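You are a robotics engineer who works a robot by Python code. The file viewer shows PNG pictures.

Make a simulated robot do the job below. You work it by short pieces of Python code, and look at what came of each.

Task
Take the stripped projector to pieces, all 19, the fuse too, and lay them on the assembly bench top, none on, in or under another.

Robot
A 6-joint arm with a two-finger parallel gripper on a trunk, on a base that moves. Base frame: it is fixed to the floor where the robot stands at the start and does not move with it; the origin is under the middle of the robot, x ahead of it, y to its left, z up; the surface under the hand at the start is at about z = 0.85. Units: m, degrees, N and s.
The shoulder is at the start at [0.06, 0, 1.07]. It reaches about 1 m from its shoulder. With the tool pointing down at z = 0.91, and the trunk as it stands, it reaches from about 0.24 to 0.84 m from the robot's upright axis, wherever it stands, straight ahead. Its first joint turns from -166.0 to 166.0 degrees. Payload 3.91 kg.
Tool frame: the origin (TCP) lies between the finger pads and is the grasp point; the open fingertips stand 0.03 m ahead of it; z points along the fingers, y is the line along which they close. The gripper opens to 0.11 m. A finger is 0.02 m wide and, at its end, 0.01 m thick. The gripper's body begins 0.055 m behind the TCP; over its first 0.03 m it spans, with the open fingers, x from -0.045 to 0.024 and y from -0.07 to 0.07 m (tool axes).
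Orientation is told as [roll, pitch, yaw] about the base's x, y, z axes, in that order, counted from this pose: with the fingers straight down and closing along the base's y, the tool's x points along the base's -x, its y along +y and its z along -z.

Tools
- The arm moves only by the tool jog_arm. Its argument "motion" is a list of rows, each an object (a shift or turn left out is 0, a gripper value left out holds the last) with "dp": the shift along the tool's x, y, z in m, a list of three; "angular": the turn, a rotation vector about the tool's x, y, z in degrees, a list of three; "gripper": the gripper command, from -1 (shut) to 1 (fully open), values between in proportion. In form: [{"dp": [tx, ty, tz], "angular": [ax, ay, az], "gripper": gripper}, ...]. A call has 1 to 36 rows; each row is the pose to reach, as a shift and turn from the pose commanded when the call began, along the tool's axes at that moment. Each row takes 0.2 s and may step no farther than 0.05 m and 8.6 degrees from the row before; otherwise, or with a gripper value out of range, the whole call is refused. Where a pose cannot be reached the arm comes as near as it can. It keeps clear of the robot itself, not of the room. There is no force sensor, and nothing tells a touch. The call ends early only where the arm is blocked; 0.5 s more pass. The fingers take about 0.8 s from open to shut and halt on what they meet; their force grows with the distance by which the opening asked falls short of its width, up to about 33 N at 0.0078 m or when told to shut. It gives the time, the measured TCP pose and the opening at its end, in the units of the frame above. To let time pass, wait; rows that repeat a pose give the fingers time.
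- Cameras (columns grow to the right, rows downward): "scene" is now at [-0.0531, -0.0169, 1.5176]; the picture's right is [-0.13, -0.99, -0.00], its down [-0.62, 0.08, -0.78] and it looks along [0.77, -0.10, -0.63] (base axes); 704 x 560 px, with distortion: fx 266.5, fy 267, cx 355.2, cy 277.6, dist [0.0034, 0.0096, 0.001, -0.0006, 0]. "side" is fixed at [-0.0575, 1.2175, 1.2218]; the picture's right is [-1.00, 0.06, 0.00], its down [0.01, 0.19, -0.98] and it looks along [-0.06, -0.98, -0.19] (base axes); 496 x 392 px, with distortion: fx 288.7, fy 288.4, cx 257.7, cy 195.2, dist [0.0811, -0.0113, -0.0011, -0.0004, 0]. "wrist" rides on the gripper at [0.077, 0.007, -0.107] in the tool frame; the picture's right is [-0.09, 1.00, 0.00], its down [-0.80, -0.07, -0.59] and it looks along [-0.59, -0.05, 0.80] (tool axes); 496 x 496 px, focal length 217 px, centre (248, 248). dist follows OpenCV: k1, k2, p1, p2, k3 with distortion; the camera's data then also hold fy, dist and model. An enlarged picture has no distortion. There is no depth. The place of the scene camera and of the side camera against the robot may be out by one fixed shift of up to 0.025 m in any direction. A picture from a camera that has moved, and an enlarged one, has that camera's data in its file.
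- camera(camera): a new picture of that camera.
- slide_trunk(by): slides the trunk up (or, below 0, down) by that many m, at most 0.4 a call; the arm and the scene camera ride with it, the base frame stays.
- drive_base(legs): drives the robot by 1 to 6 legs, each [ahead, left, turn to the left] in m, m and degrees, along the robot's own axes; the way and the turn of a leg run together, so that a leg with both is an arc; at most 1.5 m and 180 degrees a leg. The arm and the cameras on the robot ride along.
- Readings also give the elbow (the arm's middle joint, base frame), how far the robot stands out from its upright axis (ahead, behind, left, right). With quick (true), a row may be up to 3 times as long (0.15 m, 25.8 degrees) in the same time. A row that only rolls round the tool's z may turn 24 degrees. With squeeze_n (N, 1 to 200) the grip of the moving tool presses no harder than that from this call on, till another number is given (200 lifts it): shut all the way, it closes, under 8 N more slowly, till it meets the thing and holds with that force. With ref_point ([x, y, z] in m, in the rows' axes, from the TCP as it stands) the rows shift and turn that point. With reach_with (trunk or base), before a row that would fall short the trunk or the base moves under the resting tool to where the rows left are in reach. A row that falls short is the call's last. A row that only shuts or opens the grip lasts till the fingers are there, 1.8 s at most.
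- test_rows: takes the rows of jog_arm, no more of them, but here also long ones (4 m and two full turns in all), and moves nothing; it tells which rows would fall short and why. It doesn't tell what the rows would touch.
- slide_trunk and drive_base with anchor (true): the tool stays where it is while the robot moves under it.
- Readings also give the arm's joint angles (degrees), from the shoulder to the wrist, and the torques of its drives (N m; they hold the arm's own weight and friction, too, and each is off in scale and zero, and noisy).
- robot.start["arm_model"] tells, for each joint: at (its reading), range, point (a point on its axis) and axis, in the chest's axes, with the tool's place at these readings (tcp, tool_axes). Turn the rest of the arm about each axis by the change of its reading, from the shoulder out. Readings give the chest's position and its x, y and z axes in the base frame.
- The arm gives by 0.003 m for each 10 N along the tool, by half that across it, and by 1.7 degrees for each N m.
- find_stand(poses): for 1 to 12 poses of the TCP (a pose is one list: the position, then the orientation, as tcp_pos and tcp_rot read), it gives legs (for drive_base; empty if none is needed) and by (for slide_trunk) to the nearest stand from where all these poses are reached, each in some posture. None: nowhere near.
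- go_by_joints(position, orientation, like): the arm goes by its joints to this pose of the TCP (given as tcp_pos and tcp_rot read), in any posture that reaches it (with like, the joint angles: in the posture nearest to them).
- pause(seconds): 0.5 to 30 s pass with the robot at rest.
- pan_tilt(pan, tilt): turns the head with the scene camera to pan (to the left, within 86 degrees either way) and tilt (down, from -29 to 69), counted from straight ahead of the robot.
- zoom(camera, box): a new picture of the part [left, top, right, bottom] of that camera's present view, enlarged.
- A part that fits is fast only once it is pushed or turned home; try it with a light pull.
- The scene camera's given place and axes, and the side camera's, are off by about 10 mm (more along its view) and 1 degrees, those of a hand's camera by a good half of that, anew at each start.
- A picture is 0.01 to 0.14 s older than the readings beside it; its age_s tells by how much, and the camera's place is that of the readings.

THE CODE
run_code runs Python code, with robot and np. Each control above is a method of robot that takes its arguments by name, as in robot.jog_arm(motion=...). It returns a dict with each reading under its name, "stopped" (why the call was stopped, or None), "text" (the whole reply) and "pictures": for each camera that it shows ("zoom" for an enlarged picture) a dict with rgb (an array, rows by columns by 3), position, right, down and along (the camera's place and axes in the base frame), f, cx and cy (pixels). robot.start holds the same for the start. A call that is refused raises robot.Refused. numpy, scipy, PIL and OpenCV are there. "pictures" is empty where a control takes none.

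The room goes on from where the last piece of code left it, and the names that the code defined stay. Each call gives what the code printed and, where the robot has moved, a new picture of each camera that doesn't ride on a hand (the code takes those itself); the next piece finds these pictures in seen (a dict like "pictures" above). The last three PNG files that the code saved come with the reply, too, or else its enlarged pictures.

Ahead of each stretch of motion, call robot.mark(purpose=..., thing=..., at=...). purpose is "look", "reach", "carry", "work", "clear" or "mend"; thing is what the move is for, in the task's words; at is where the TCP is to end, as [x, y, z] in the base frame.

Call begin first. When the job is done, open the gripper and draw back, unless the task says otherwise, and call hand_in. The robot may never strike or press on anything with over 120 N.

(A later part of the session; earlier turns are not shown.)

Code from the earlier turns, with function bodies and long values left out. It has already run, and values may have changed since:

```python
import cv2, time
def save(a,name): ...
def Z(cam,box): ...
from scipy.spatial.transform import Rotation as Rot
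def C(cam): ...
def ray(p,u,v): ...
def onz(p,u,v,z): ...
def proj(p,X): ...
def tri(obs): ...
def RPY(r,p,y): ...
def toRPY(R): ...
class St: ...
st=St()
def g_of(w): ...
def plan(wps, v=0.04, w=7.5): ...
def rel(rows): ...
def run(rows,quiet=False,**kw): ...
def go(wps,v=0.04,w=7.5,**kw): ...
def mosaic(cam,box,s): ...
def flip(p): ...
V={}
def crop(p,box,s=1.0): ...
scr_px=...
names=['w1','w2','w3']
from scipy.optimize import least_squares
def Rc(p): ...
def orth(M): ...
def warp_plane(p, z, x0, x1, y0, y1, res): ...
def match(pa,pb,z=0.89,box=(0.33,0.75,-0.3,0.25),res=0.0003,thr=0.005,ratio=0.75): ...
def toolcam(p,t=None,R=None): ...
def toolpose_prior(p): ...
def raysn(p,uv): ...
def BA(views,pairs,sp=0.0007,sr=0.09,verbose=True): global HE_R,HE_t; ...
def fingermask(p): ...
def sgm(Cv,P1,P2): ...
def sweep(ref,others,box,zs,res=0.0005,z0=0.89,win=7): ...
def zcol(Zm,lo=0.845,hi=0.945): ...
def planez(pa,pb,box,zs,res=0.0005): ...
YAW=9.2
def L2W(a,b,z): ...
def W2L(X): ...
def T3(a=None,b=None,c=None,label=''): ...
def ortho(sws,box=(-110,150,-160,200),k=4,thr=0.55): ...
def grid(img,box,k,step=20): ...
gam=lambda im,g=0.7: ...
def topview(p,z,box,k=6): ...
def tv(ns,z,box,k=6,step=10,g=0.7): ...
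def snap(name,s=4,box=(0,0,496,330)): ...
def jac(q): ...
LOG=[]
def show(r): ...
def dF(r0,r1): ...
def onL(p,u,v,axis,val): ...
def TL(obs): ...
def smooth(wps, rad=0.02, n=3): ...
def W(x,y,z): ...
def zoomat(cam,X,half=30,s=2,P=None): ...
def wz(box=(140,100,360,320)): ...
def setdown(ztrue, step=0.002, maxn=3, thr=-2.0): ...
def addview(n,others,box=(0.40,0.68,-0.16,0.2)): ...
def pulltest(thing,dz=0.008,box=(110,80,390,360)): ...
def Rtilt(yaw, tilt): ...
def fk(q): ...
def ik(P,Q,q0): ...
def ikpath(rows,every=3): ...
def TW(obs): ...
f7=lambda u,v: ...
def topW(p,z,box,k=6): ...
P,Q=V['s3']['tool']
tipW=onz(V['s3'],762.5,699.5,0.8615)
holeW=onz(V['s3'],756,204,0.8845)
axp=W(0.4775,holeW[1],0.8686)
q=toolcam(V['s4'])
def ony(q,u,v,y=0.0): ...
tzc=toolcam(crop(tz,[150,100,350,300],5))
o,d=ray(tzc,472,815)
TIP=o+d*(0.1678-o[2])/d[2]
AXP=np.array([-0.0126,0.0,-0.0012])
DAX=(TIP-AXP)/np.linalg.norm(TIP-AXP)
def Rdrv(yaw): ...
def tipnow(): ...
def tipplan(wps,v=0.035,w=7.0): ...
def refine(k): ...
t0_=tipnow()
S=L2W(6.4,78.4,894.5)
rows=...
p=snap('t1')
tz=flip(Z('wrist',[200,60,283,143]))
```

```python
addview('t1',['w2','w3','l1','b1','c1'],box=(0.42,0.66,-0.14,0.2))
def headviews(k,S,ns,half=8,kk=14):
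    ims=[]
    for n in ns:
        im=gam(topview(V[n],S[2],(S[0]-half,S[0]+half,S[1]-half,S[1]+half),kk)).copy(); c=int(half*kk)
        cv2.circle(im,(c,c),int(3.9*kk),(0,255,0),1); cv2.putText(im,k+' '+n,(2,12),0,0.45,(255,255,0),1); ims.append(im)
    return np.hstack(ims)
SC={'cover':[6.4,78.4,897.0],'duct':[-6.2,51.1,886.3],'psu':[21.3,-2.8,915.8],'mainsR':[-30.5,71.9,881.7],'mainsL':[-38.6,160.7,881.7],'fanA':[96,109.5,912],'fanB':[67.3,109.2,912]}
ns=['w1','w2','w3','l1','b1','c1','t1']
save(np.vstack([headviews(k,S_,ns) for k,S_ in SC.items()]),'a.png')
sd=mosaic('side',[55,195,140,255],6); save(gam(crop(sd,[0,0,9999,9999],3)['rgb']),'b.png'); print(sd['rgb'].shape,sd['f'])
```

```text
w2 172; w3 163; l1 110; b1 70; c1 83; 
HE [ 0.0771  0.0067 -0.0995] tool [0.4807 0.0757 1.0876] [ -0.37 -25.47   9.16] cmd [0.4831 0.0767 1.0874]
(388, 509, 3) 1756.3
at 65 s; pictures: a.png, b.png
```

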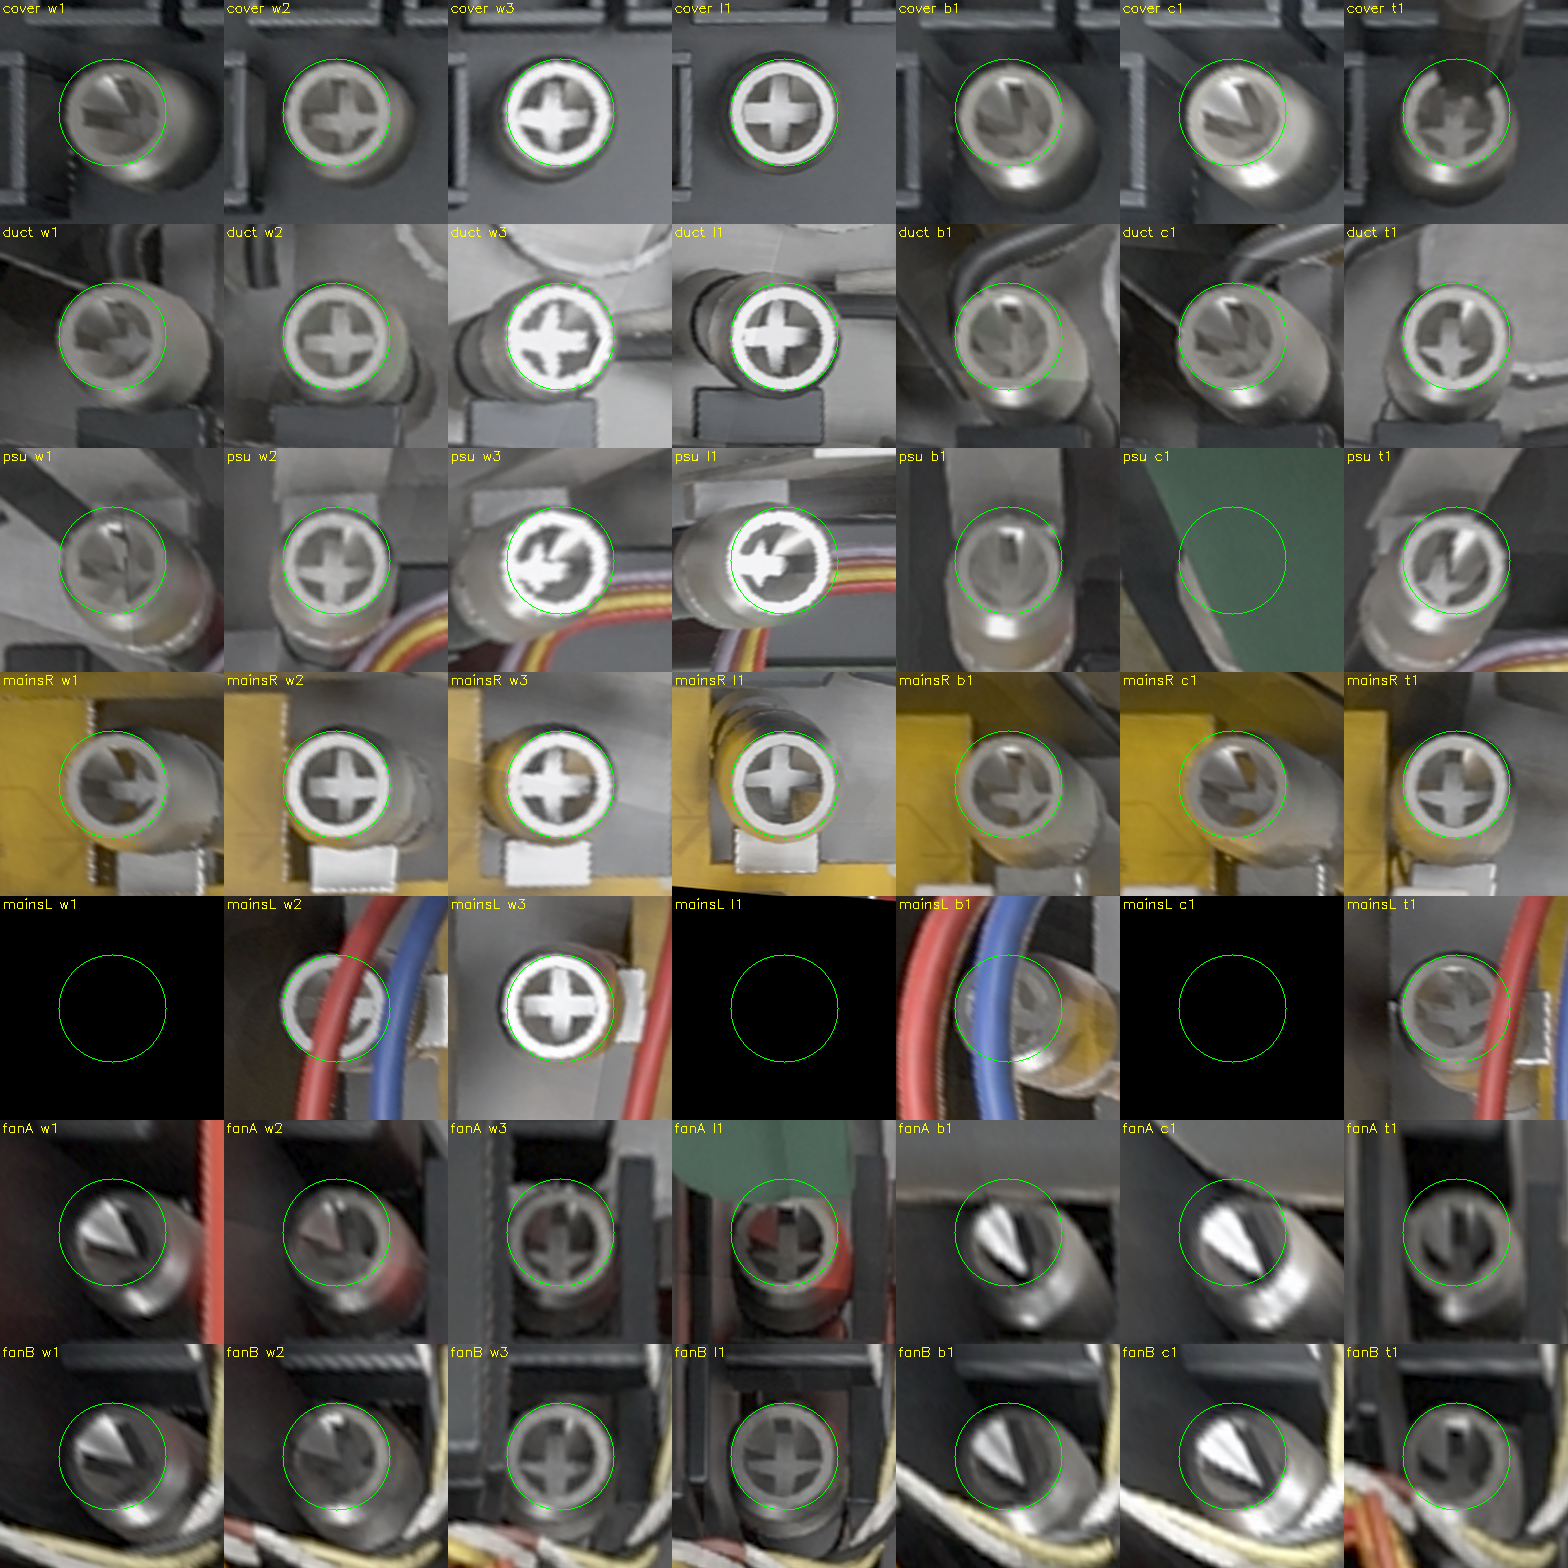

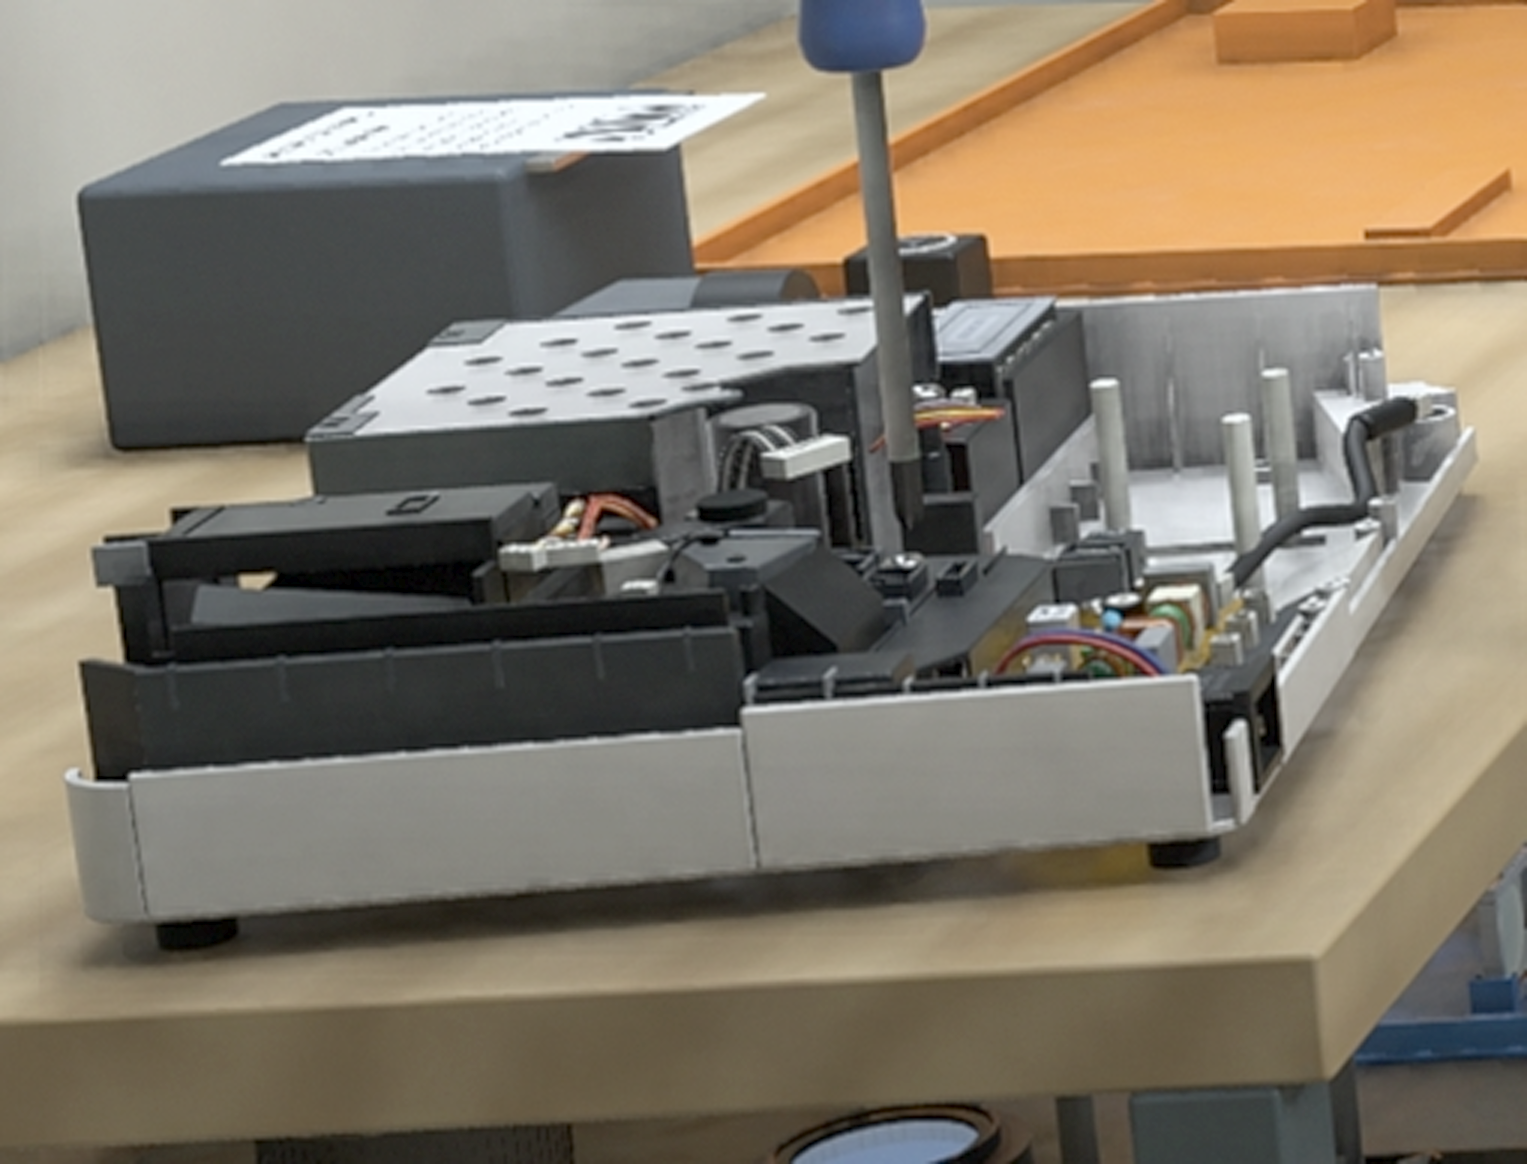

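```python
SC={'cover':[6.2,78.3,897.2],'duct':[-6.4,51.0,886.4],'psu':[21.0,-2.8,915.7],'mainsR':[-30.5,71.8,881.8],'mainsL':[-38.5,160.9,881.6],'fanA':[95.4,109.4,911.7],'fanB':[67.1,109.2,911.8]}
sd3=crop(sd,[0,0,9999,9999],3)
TT=lambda obs: tri([(V[n],u,v) for n,u,v in obs])[0]
pts=[(TT([('b2',325,876),('c1',840,458),('t1',1490,926)]),(1104,382)),(TT([('b2',260,1143),('c1',839,633),('t1',1597,1121)]),(1275,371)),(TT([('c1',605,659),('t1',1397,1150)]),(1236,416)),
(L2W(*SC['cover']),(903,558)),(L2W(*SC['psu']),(925,387)),(TT([('w3',1064,941),('t1',911,1130),('d1',324,542)]),(1050,611)),(TT([('w3',1123,985),('t1',962,1198),('d1',369,600)]),(1123,599)),
(TT([('w2',744,518),('w3',1174,481),('t1',1092,661)]),(667,406)),(TT([('w2',1059,513),('w3',1480,476),('t1',1391,691)]),(853,311)),(TT([('w2',733,444),('w3',1141,411),('t1',1077,604)]),(527,411)),(TT([('w2',813,356),('w3',1192,327),('t1',1137,544)]),(445,390)),
(TT([('w3',853,757),('l1',668,925),('t1',743,867)]),(735,558))]
def fitcam(p,pts,sp=0.012,sr=1.0):
    def mk(x):
        q=dict(p); Rm=Rot.from_rotvec(x[3:]).as_matrix(); q.update(position=p['position']+x[:3],right=Rm@p['right'],down=Rm@p['down'],along=Rm@p['along']); return q
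    X=np.array([a for a,b in pts]); U=np.array([b for a,b in pts],float)
    s=least_squares(lambda x:np.concatenate([(proj(mk(x),X)-U).ravel()/2,x[:3]/sp,x[3:]/np.radians(sr)]),np.zeros(6),x_scale=0.001,loss='soft_l1')
    print(s.x,'\n',(proj(mk(s.x),X)-U).round(1).T); return mk(s.x)
SD=fitcam(sd3,pts)
def fixside(z):
    z=dict(z); z.update(position=SD['position'],right=SD['right'],down=SD['down'],along=SD['along']); return z
def aswrist(z,p):
    z=dict(z); z.update(position=p['position'],right=p['right'],down=p['down'],along=p['along']); return z
tz4=aswrist(crop(tz,[100,100,400,400],4),V['t1'])
X,e=tri([(tz4,578,668),(SD,908,528)]); P,Q=V['t1']['tool']; print(W2L(X),e,'tool',Q.T@(X-P),'model',W2L(P+Q@TIP))
print('shaft top',onL(SD,866,72,'b',W2L(X)[1]))
```

```text
[ 0.0144  0.0074  0.0007  0.002  -0.0197  0.0054] 
 [[  1.1  -1.    0.5   1.2  -2.4   0.5  -0.6 -20.5   1.9   0.3   0.6  -0.1]
 [  1.2   0.9   2.   -4.8  -2.4   0.2  -0.4  -2.5  -2.8   2.5   1.1   1. ]]
[  4.8817  77.4496 902.4608] [0.0001, 0.0001] tool [0.0689 0.0008 0.1722] model [  3.3847  77.5332 906.611 ]
shaft top [   2.4   77.4 1004.7]
at 65 s; pictures: none, as the robot has not moved
```

```python
pts2=[p_ for i,p_ in enumerate(pts) if i!=7]; SD=fitcam(sd3,pts2)
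X,e=tri([(tz4,578,668),(SD,908,526)]); P,Q=V['t1']['tool']; TIP=Q.T@(X-P); print(W2L(X),TIP)
top=onL(SD,866,72,'b',W2L(X)[1]); DAX=Q.T@(X-L2W(*top)); DAX[1]=0.0008; DAX/=np.linalg.norm(DAX); print(DAX,np.degrees(np.arctan2(DAX[0],DAX[2])))
st.p=P.copy(); st.R=Q.copy()
S=L2W(*SC['cover']); r0=st.last
robot.mark(purpose='reach',thing='screw of the lamp duct',at=[float(x) for x in S-Rdrv(-2.8)@TIP])
r=run(tipplan([(S+[0,0,0.003],Rdrv(-2.8),0.003)],w=5)); r0=r
def look(tag='',half=30,save_=True):
    u,v=proj(toolcam(V['t1']),[TIP])[0]/4; u,v=496-u,330-v
    z=flip(Z('wrist',[u-41.5,v-41.5,u+41.5,v+41.5])); z=crop(z,[148,148,348,348],4)
    s=fixside(zoomat('side',tipnow(),42,1)); uu,vv=proj(s,[tipnow()])[0]; s=crop(s,[uu-50,vv-60,uu+50,vv+40],8)
    if save_: save(np.hstack([gam(z['rgb']),cv2.resize(gam(s['rgb']),(800,800))]),'a%s.png'%tag)
    return z,s
z,s=look()
```

```text
[ 0.0153  0.0066  0.0004  0.0017 -0.0189  0.0052] 
 [[ 1.  -1.   0.6  1.  -2.6  0.4 -0.7  1.7 -0.3 -0.1 -0.4]
 [ 1.   0.8  1.9 -5.1 -2.7  0.2 -0.4 -3.2  1.8  0.4  0.6]]
[  4.7441  77.4674 902.8367] [0.0689 0.0008 0.1718]
[0.41   0.0079 0.9121] 24.2025064943966
t 65.8 L [  -1.2   80.6 1084.6] pos [0.4859, 0.0794, 1.0846] rot [-0.3, -24.2, -2.3] w 0.0325 stop None 
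  err mm [-0.1  0.1 -0.5] J [-23.8, 15.1, 0.0, 108.9, -18.6, 35.5, 39.4] T [1.18, -11.25, 0.56, -7.65, -1.04, -0.48, -0.07]
at 66 s; pictures: scene, side, a.png
```

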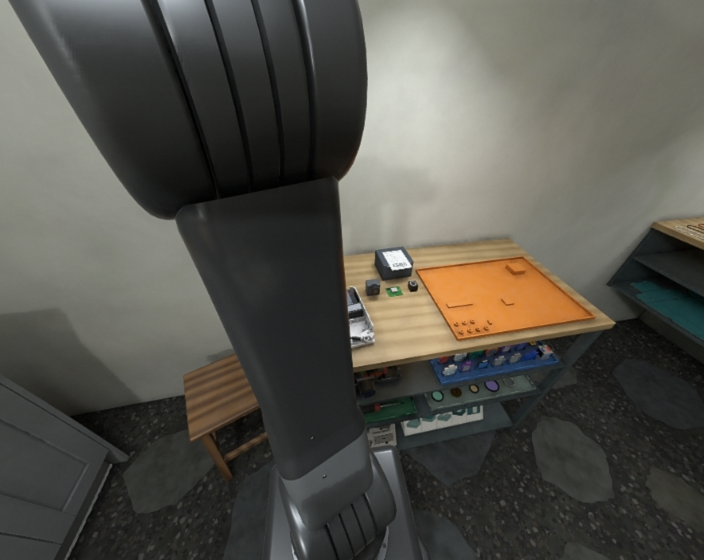

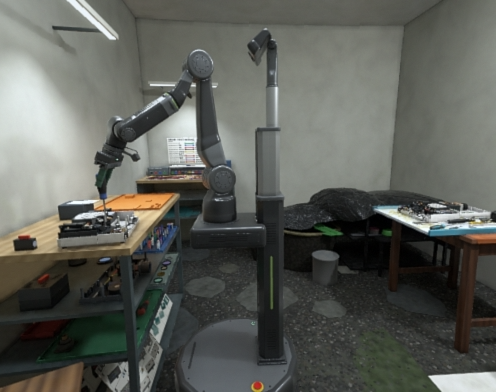

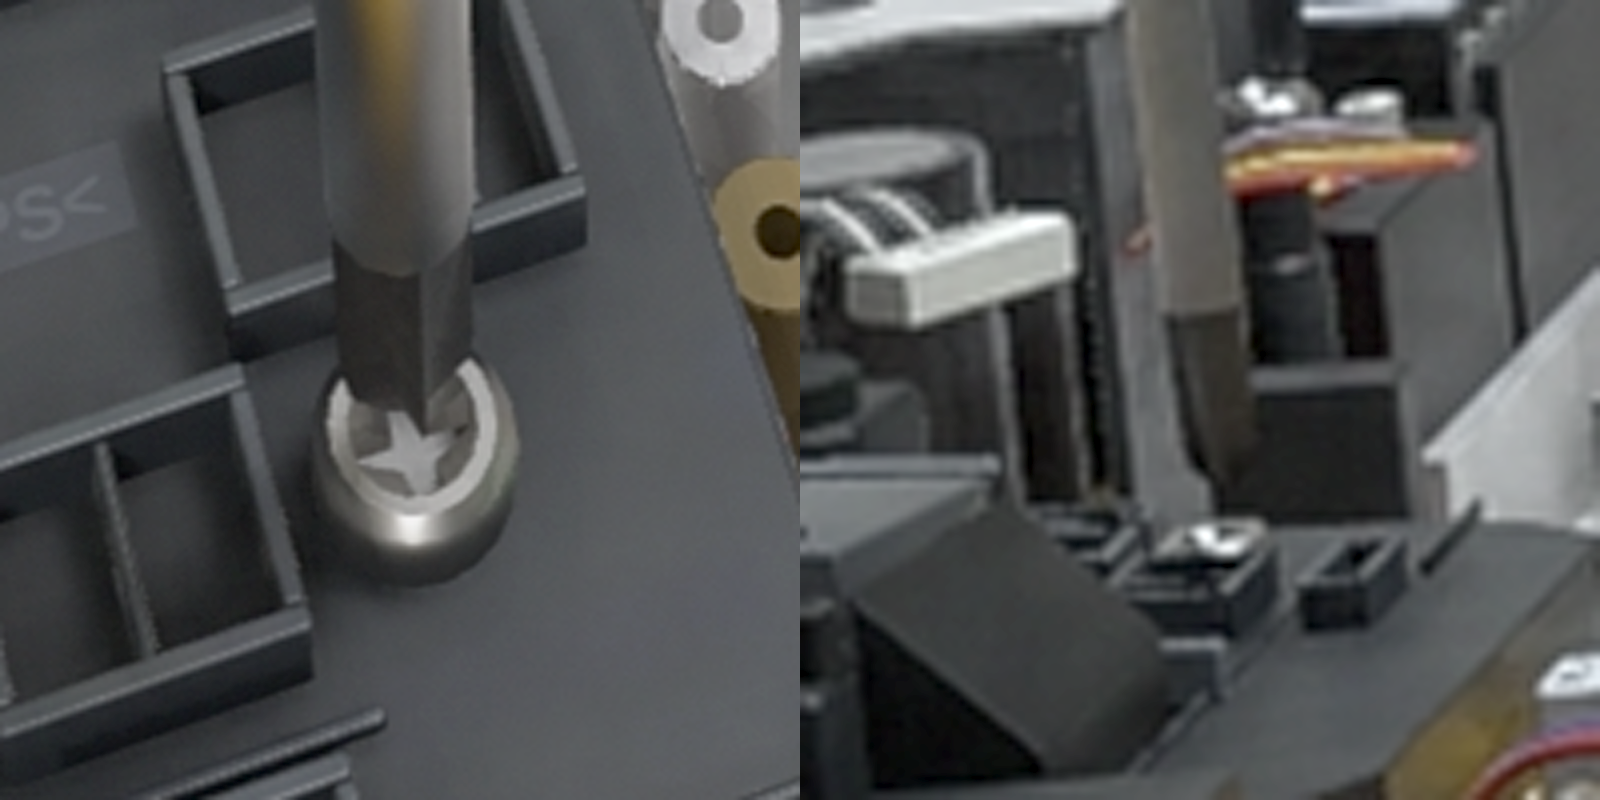

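```python
r1=run(tipplan([(S+[0.0005,-0.0002,-0.0047],None,0.003)])); print(dF(r0,r1))
z,s=look()
```

```text
t 66.7 L [  -1.1   78.9 1078.1] pos [0.4863, 0.0777, 1.0781] rot [-0.2, -24.2, -2.3] w 0.0326 stop None 
  err mm [-0.2 -1.4  0.7] J [-23.6, 16.0, 0.0, 109.4, -19.0, 34.1, 39.8] T [0.54, -9.03, 0.35, -5.06, -0.66, -0.02, 0.12]
[-0.9 -0.  -5.3]
at 67 s; pictures: scene, side, a.png
```

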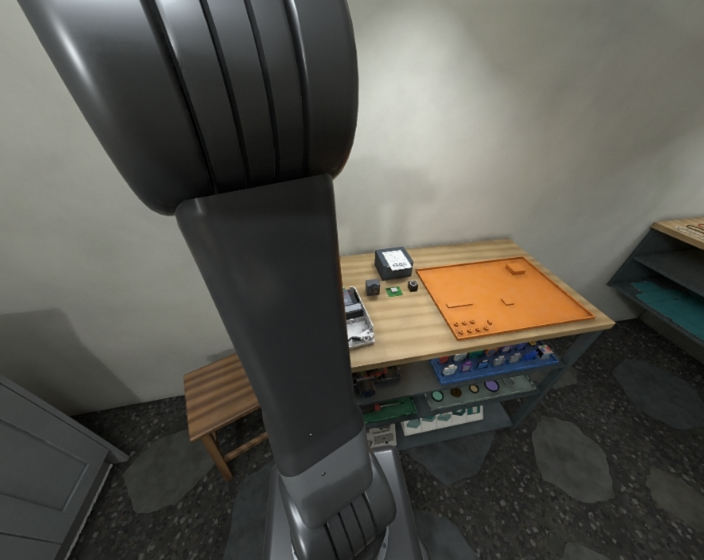

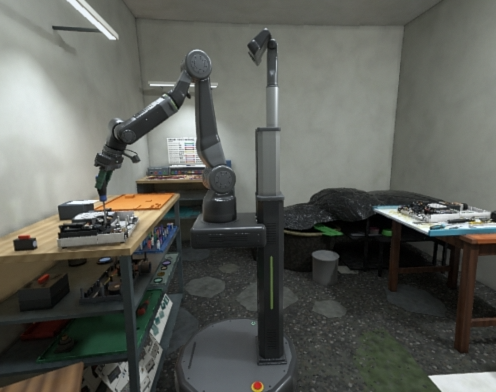

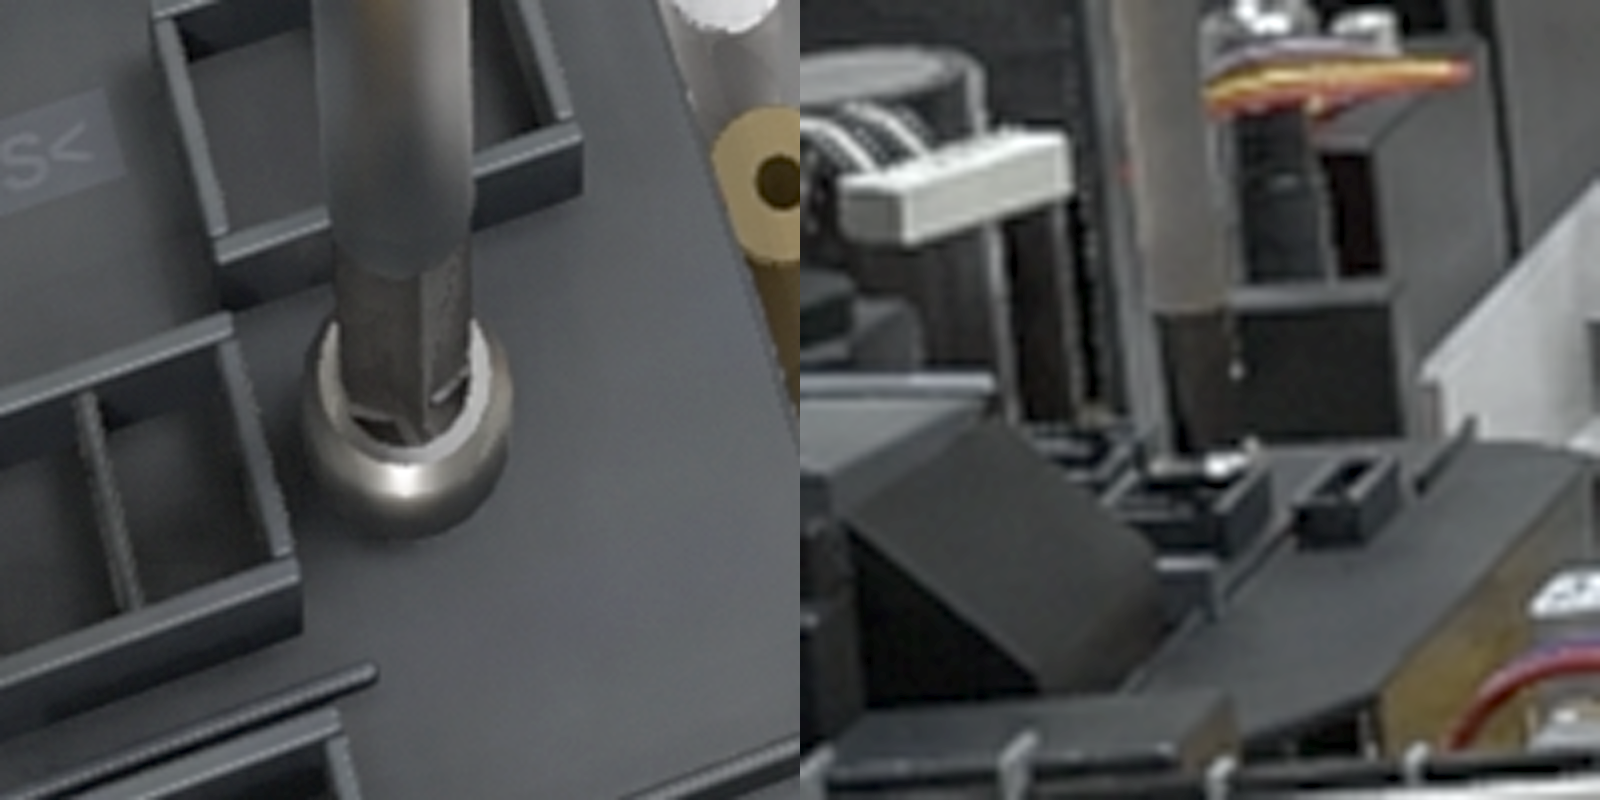

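```python
r_free=r0
PIV=TIP-DAX*(TIP[2]-0.016)/DAX[2]; print(PIV)
def pivot(deg,dz=0.0,step=3.0):
    n=int(np.ceil(abs(deg)/step)); c=st.p+st.R@PIV; rows=[]
    for i in range(1,n+1):
        Q=st.R@Rot.from_euler('y',deg*i/n,degrees=True).as_matrix(); rows.append((c+[0,0,dz*i/n]-Q@PIV,Q,st.g))
    return rows
SEAT=tipnow().copy()
robot.mark(purpose='work',thing='screwdriver',at=[float(x) for x in pivot(24.2)[-1][0]])
r=run([(st.p,st.R,-1)]+pivot(12,-0.0003),squeeze_n=7); print(dF(r_free,r))
p=snap('t2',3); save(p['rgb'],'a.png')
save(gam(zoomat('side',S+[0,0,0.10],45)['rgb']),'c.png')
uv=proj(p,[S])[0]/3; z=flip(Z('wrist',[496-uv[0]-41,330-uv[1]-41,496-uv[0]+42,330-uv[1]+42])); save(gam(crop(z,[148,148,348,348],4)['rgb']),'b.png')
```

```text
[-0.0011 -0.0005  0.016 ]
t 68.1 L [   3.3   78.7 1078.6] pos [0.4907, 0.0782, 1.0786] rot [-0.3, -12.7, -2.6] w 0.0332 stop None 
  err mm [ 1.1 -0.8  0.2] J [-21.3, 19.3, 0.0, 100.0, -6.9, 49.3, 27.8] T [1.02, -11.13, 0.44, -5.16, -0.94, 0.44, 0.14]
[-4.1 -2.  -0.8]
at 68 s; pictures: scene, side, a.png, c.png, b.png
```

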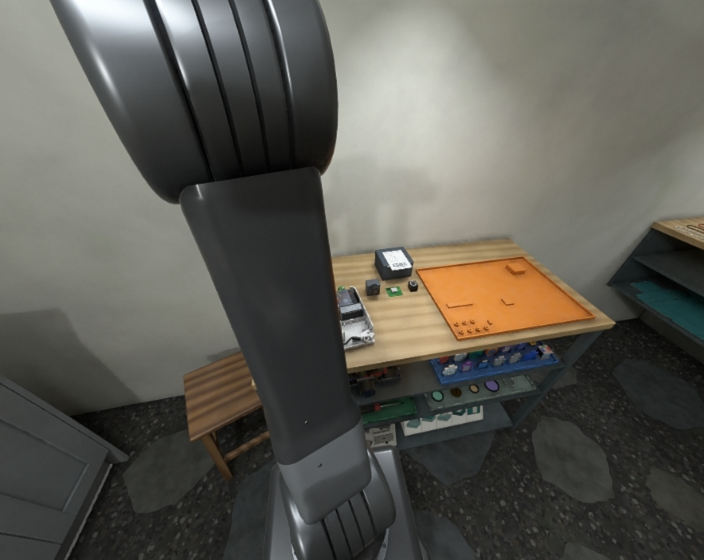

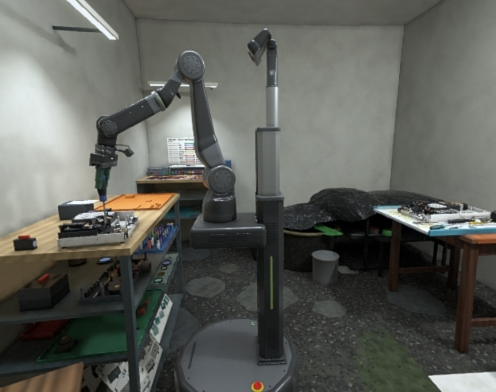

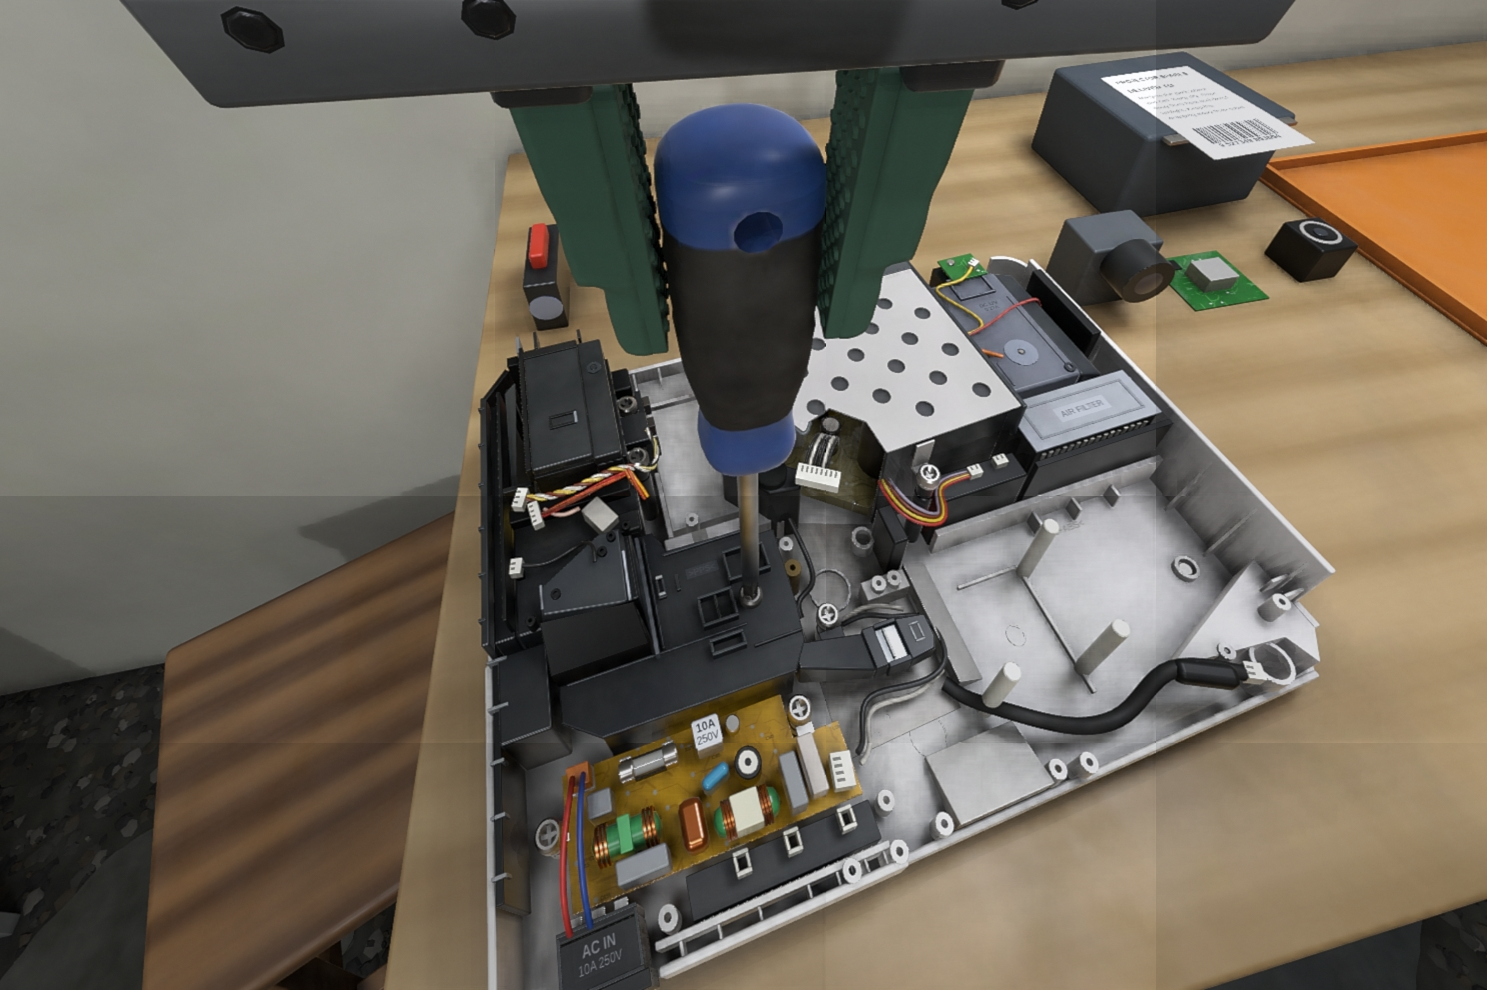

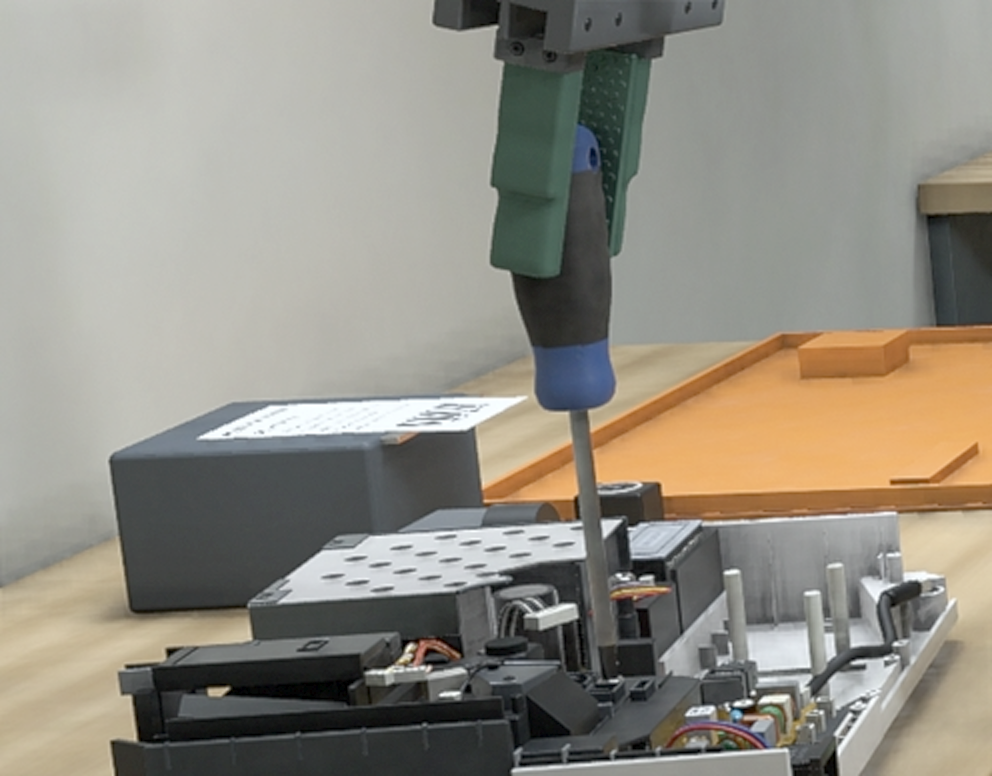

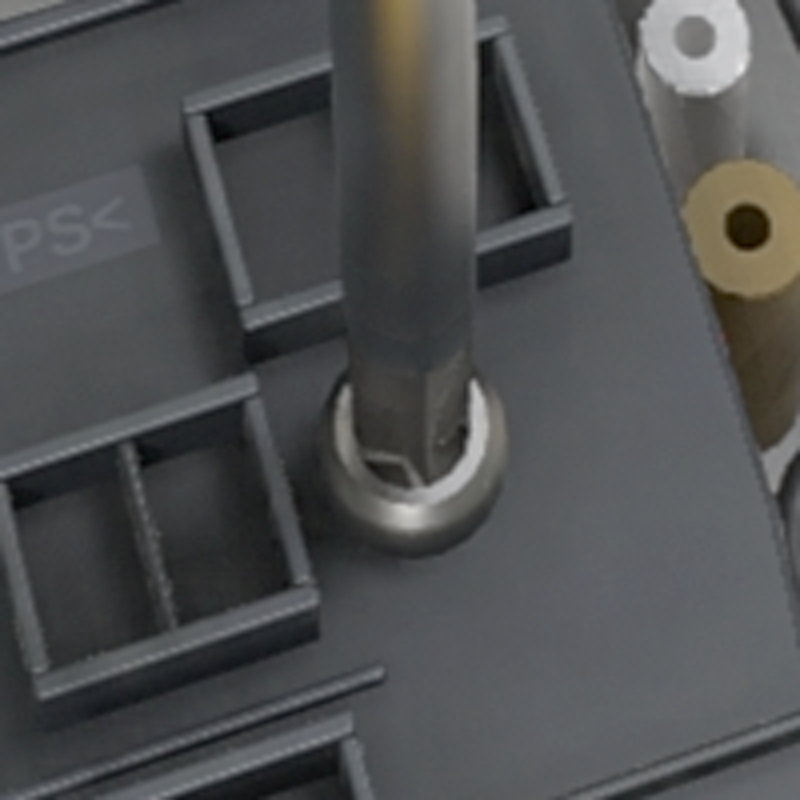

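```python
r=run(pivot(12.7,-0.0005)); print(dF(r_free,r))
def drvmeas(name):
    p=snap(name,3); save(p['rgb'],'a.png')
    s=fixside(zoomat('side',S+[0,0,0.10],45)); save(gam(s['rgb']),'c.png')
    uv=proj(p,[S])[0]/3; z=aswrist(crop(flip(Z('wrist',[496-uv[0]-41,330-uv[1]-41,496-uv[0]+42,330-uv[1]+42])),[148,148,348,348],4),p); save(gam(z['rgb']),'b.png')
    return p,s,z
p,s,z=drvmeas('t3'); P,Q=p['tool']; print(Q.T@(S-[0,0,0.003]-P))
```

```text
t 69.5 L [   5.4   78.  1079.2] pos [0.4929, 0.0779, 1.0792] rot [-0.1, 0.3, -2.3] w 0.0328 stop None 
  err mm [-0.2 -0.9  0.7] J [-18.7, 24.4, 0.0, 90.7, 0.0, 65.1, 21.0] T [1.3, -13.29, 0.29, -5.2, -0.76, 0.33, 0.05]
[-4.8 -0.5  1.2]
[-0.001   0.0006  0.1845]
at 70 s; pictures: scene, side, a.png, c.png, b.png
```

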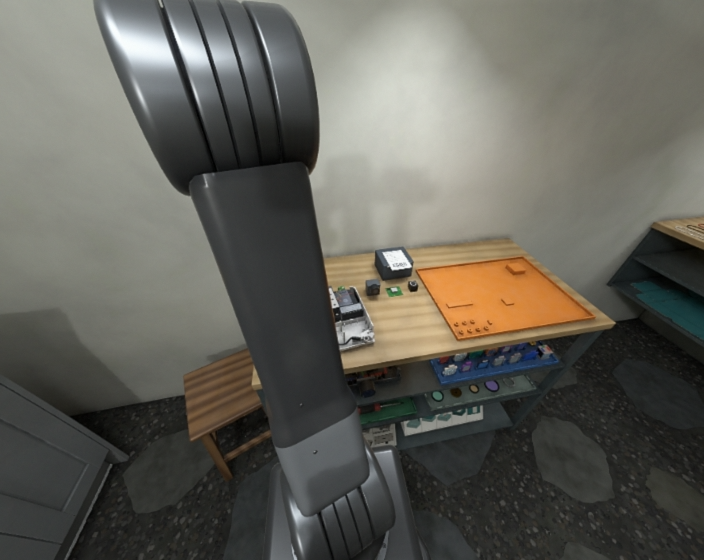

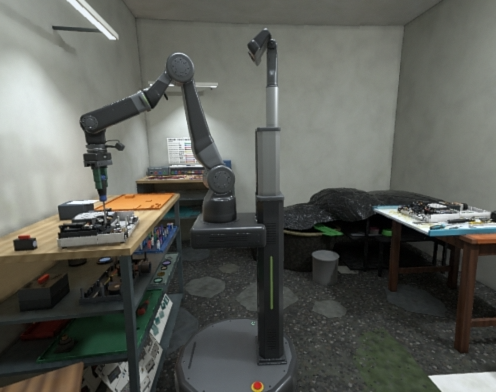

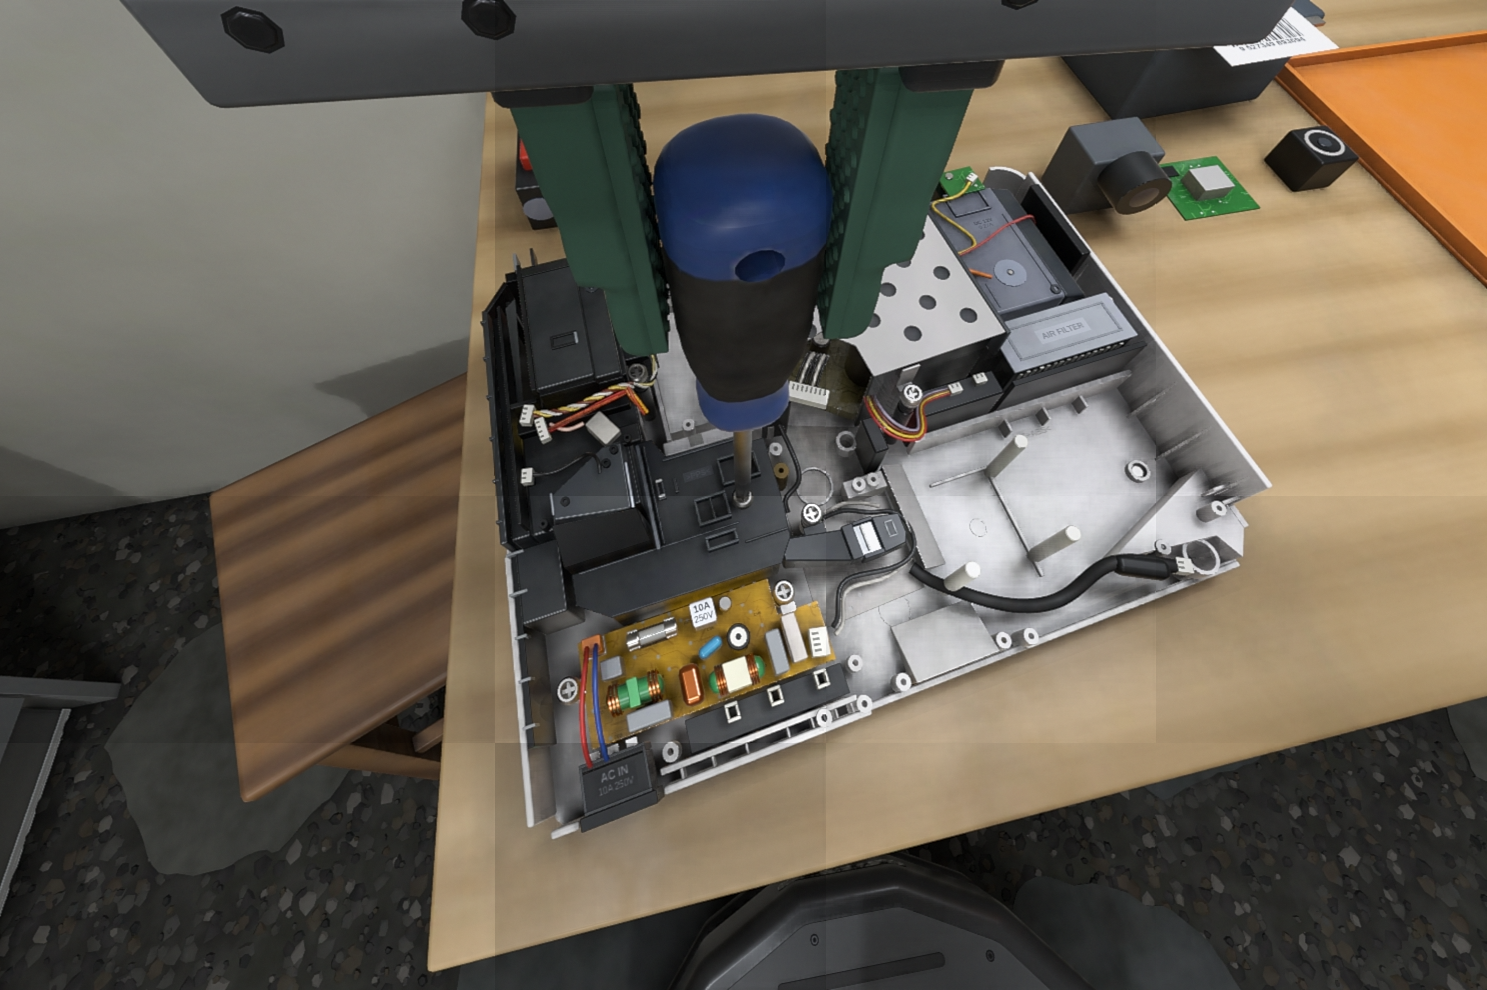

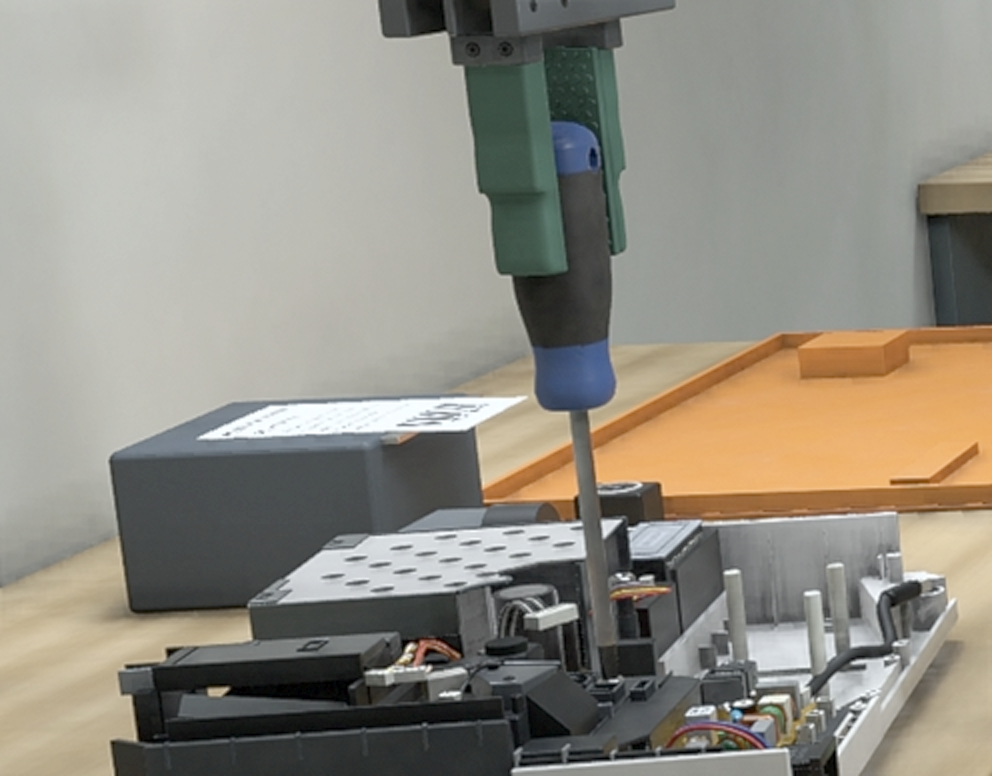

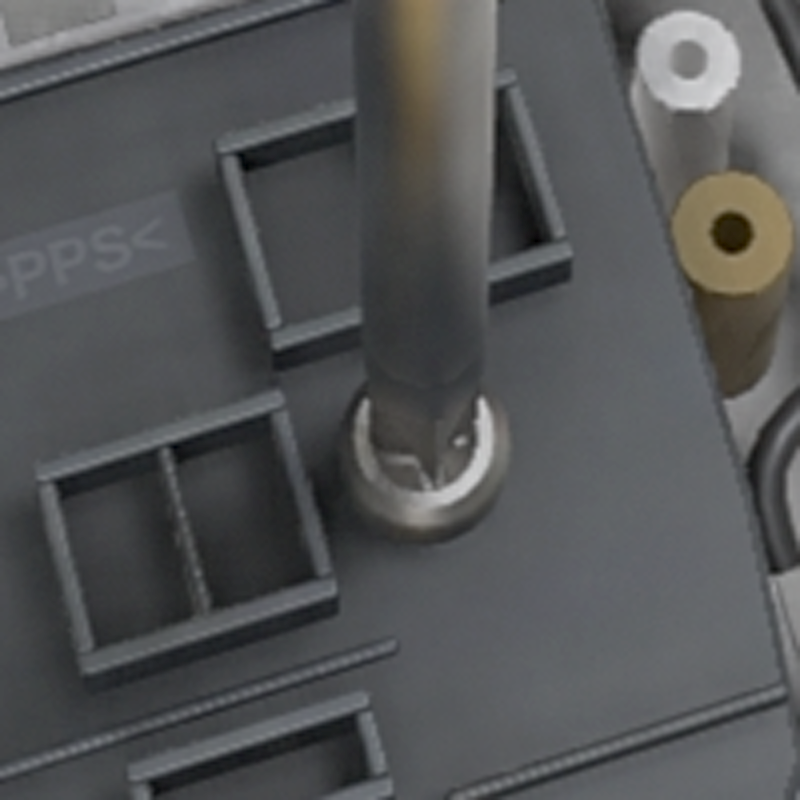

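```python
zc=toolcam(z); print(onz(zc,424,439,0.1817))
print('shaft',onL(s,579,411,'b',78.3),onL(s,607,647,'b',78.3),onL(s,571,122,'b',78.3))
addview('t3',['w2','w3','l1','t1'],box=(0.42,0.66,-0.14,0.2)); P,Q=V['t3']['tool']; print(Q.T@(S-P),W2L(P),toRPY(Q),toRPY(st.R))
```

```text
[0.     0.0007 0.1817]
shaft [  6.   78.3 994.8] [  6.   78.3 907.5] [  -2.6   78.3 1098. ]
w2 119; w3 249; l1 95; t1 236; 
HE [ 0.0772  0.0066 -0.0995] tool [0.4939 0.0782 1.0788] [-0.11  0.19 -2.28] cmd [0.4931 0.0788 1.0785]
[-0.0003  0.0004  0.1816] [   6.5015   78.1493 1078.8249] [-0.1101  0.1922 -2.2837] [-0.4508  0.4975 -2.9006]
at 70 s; pictures: none, as the robot has not moved
```

```python
free=[robot.start]+[r_ for r_ in LOG if (r_['time_s']<66 and r_['time_s'] not in (7.6,13.0,18.8,32.1,42.1,57.8))]
def feats(q):
    J,tcp,pts,ax=jac(q); Rt=fk(q)[1]; out=[]
    for i in [0,1,3,4,5,6]:
        lv=lambda X: np.cross(ax[i],X-pts[i])[2]
        out.append([lv(pts[3]),lv(pts[5]),lv(tcp),np.cross(ax[i],Rt[:,0])[2],1.0])
    return np.array(out)
use={0:[4],1:[0,1,2,4],2:[1,2,4],3:[2,3,4],4:[2,3,4],5:[3,4]}
def fitgrav():
    global GM
    Fs=np.array([feats(r_['joint angles']) for r_ in free]); Ts=np.array([np.array(r_['joint torques'])[[0,1,3,4,5,6]] for r_ in free]); GM=[]
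    for j in range(6):
        A=Fs[:,j][:,use[j]]; c=np.linalg.lstsq(A,Ts[:,j],rcond=None)[0]; GM.append(c); print(j,c,'rms',(A@c-Ts[:,j]).std().round(2))
fitgrav()
def Fext(r,pt=None):
    q=r['joint angles']; Ff=feats(q); d=np.array(r['joint torques'])[[0,1,3,4,5,6]]-np.array([Ff[j][use[j]]@GM[j] for j in range(6)])
    J,tcp,pts,ax=jac(q); Rt=fk(q)[1]; X=tcp+(Rt@pt if pt is not None else 0)
    A=np.array([np.cross(ax[i],X-pts[i]) for i in [0,1,3,4,5,6]]); Wt=np.array([2,1.3,2,8,10,0.])
    return np.linalg.lstsq(A*Wt[:,None],d*Wt,rcond=None)[0].round(1),round(float(d[5]),2)
TIP=np.array([-0.0001,0.0005,0.1845]); DAX=np.array([0,0,1.])
for r_ in LOG[-6:]: print(r_['time_s'],Fext(r_,TIP))
```

```text
0 [0.7878] rms 0.45
1 [29.2458 23.5855  3.5356  0.0931] rms 0.47
2 [23.3741  3.178   0.686 ] rms 0.31
3 [ 7.8519 -0.0466 -0.3518] rms 0.19
4 [ 5.5937  0.1178 -0.143 ] rms 0.08
5 [1.3914 0.0697] rms 0.05
57.8 (array([-1. , -1.6, -1.4]), 0.03)
64.9 (array([-0.4, -0.1,  0.9]), 0.07)
65.8 (array([ 0.4, -0.2, -0. ]), -0.13)
66.7 (array([ 1. , -0.1, -5.2]), 0.06)
68.1 (array([-0.4, -1.5, -4. ]), 0.08)
69.5 (array([-0.6, -1. , -5.3]), -0.02)
at 70 s; pictures: none, as the robot has not moved
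```

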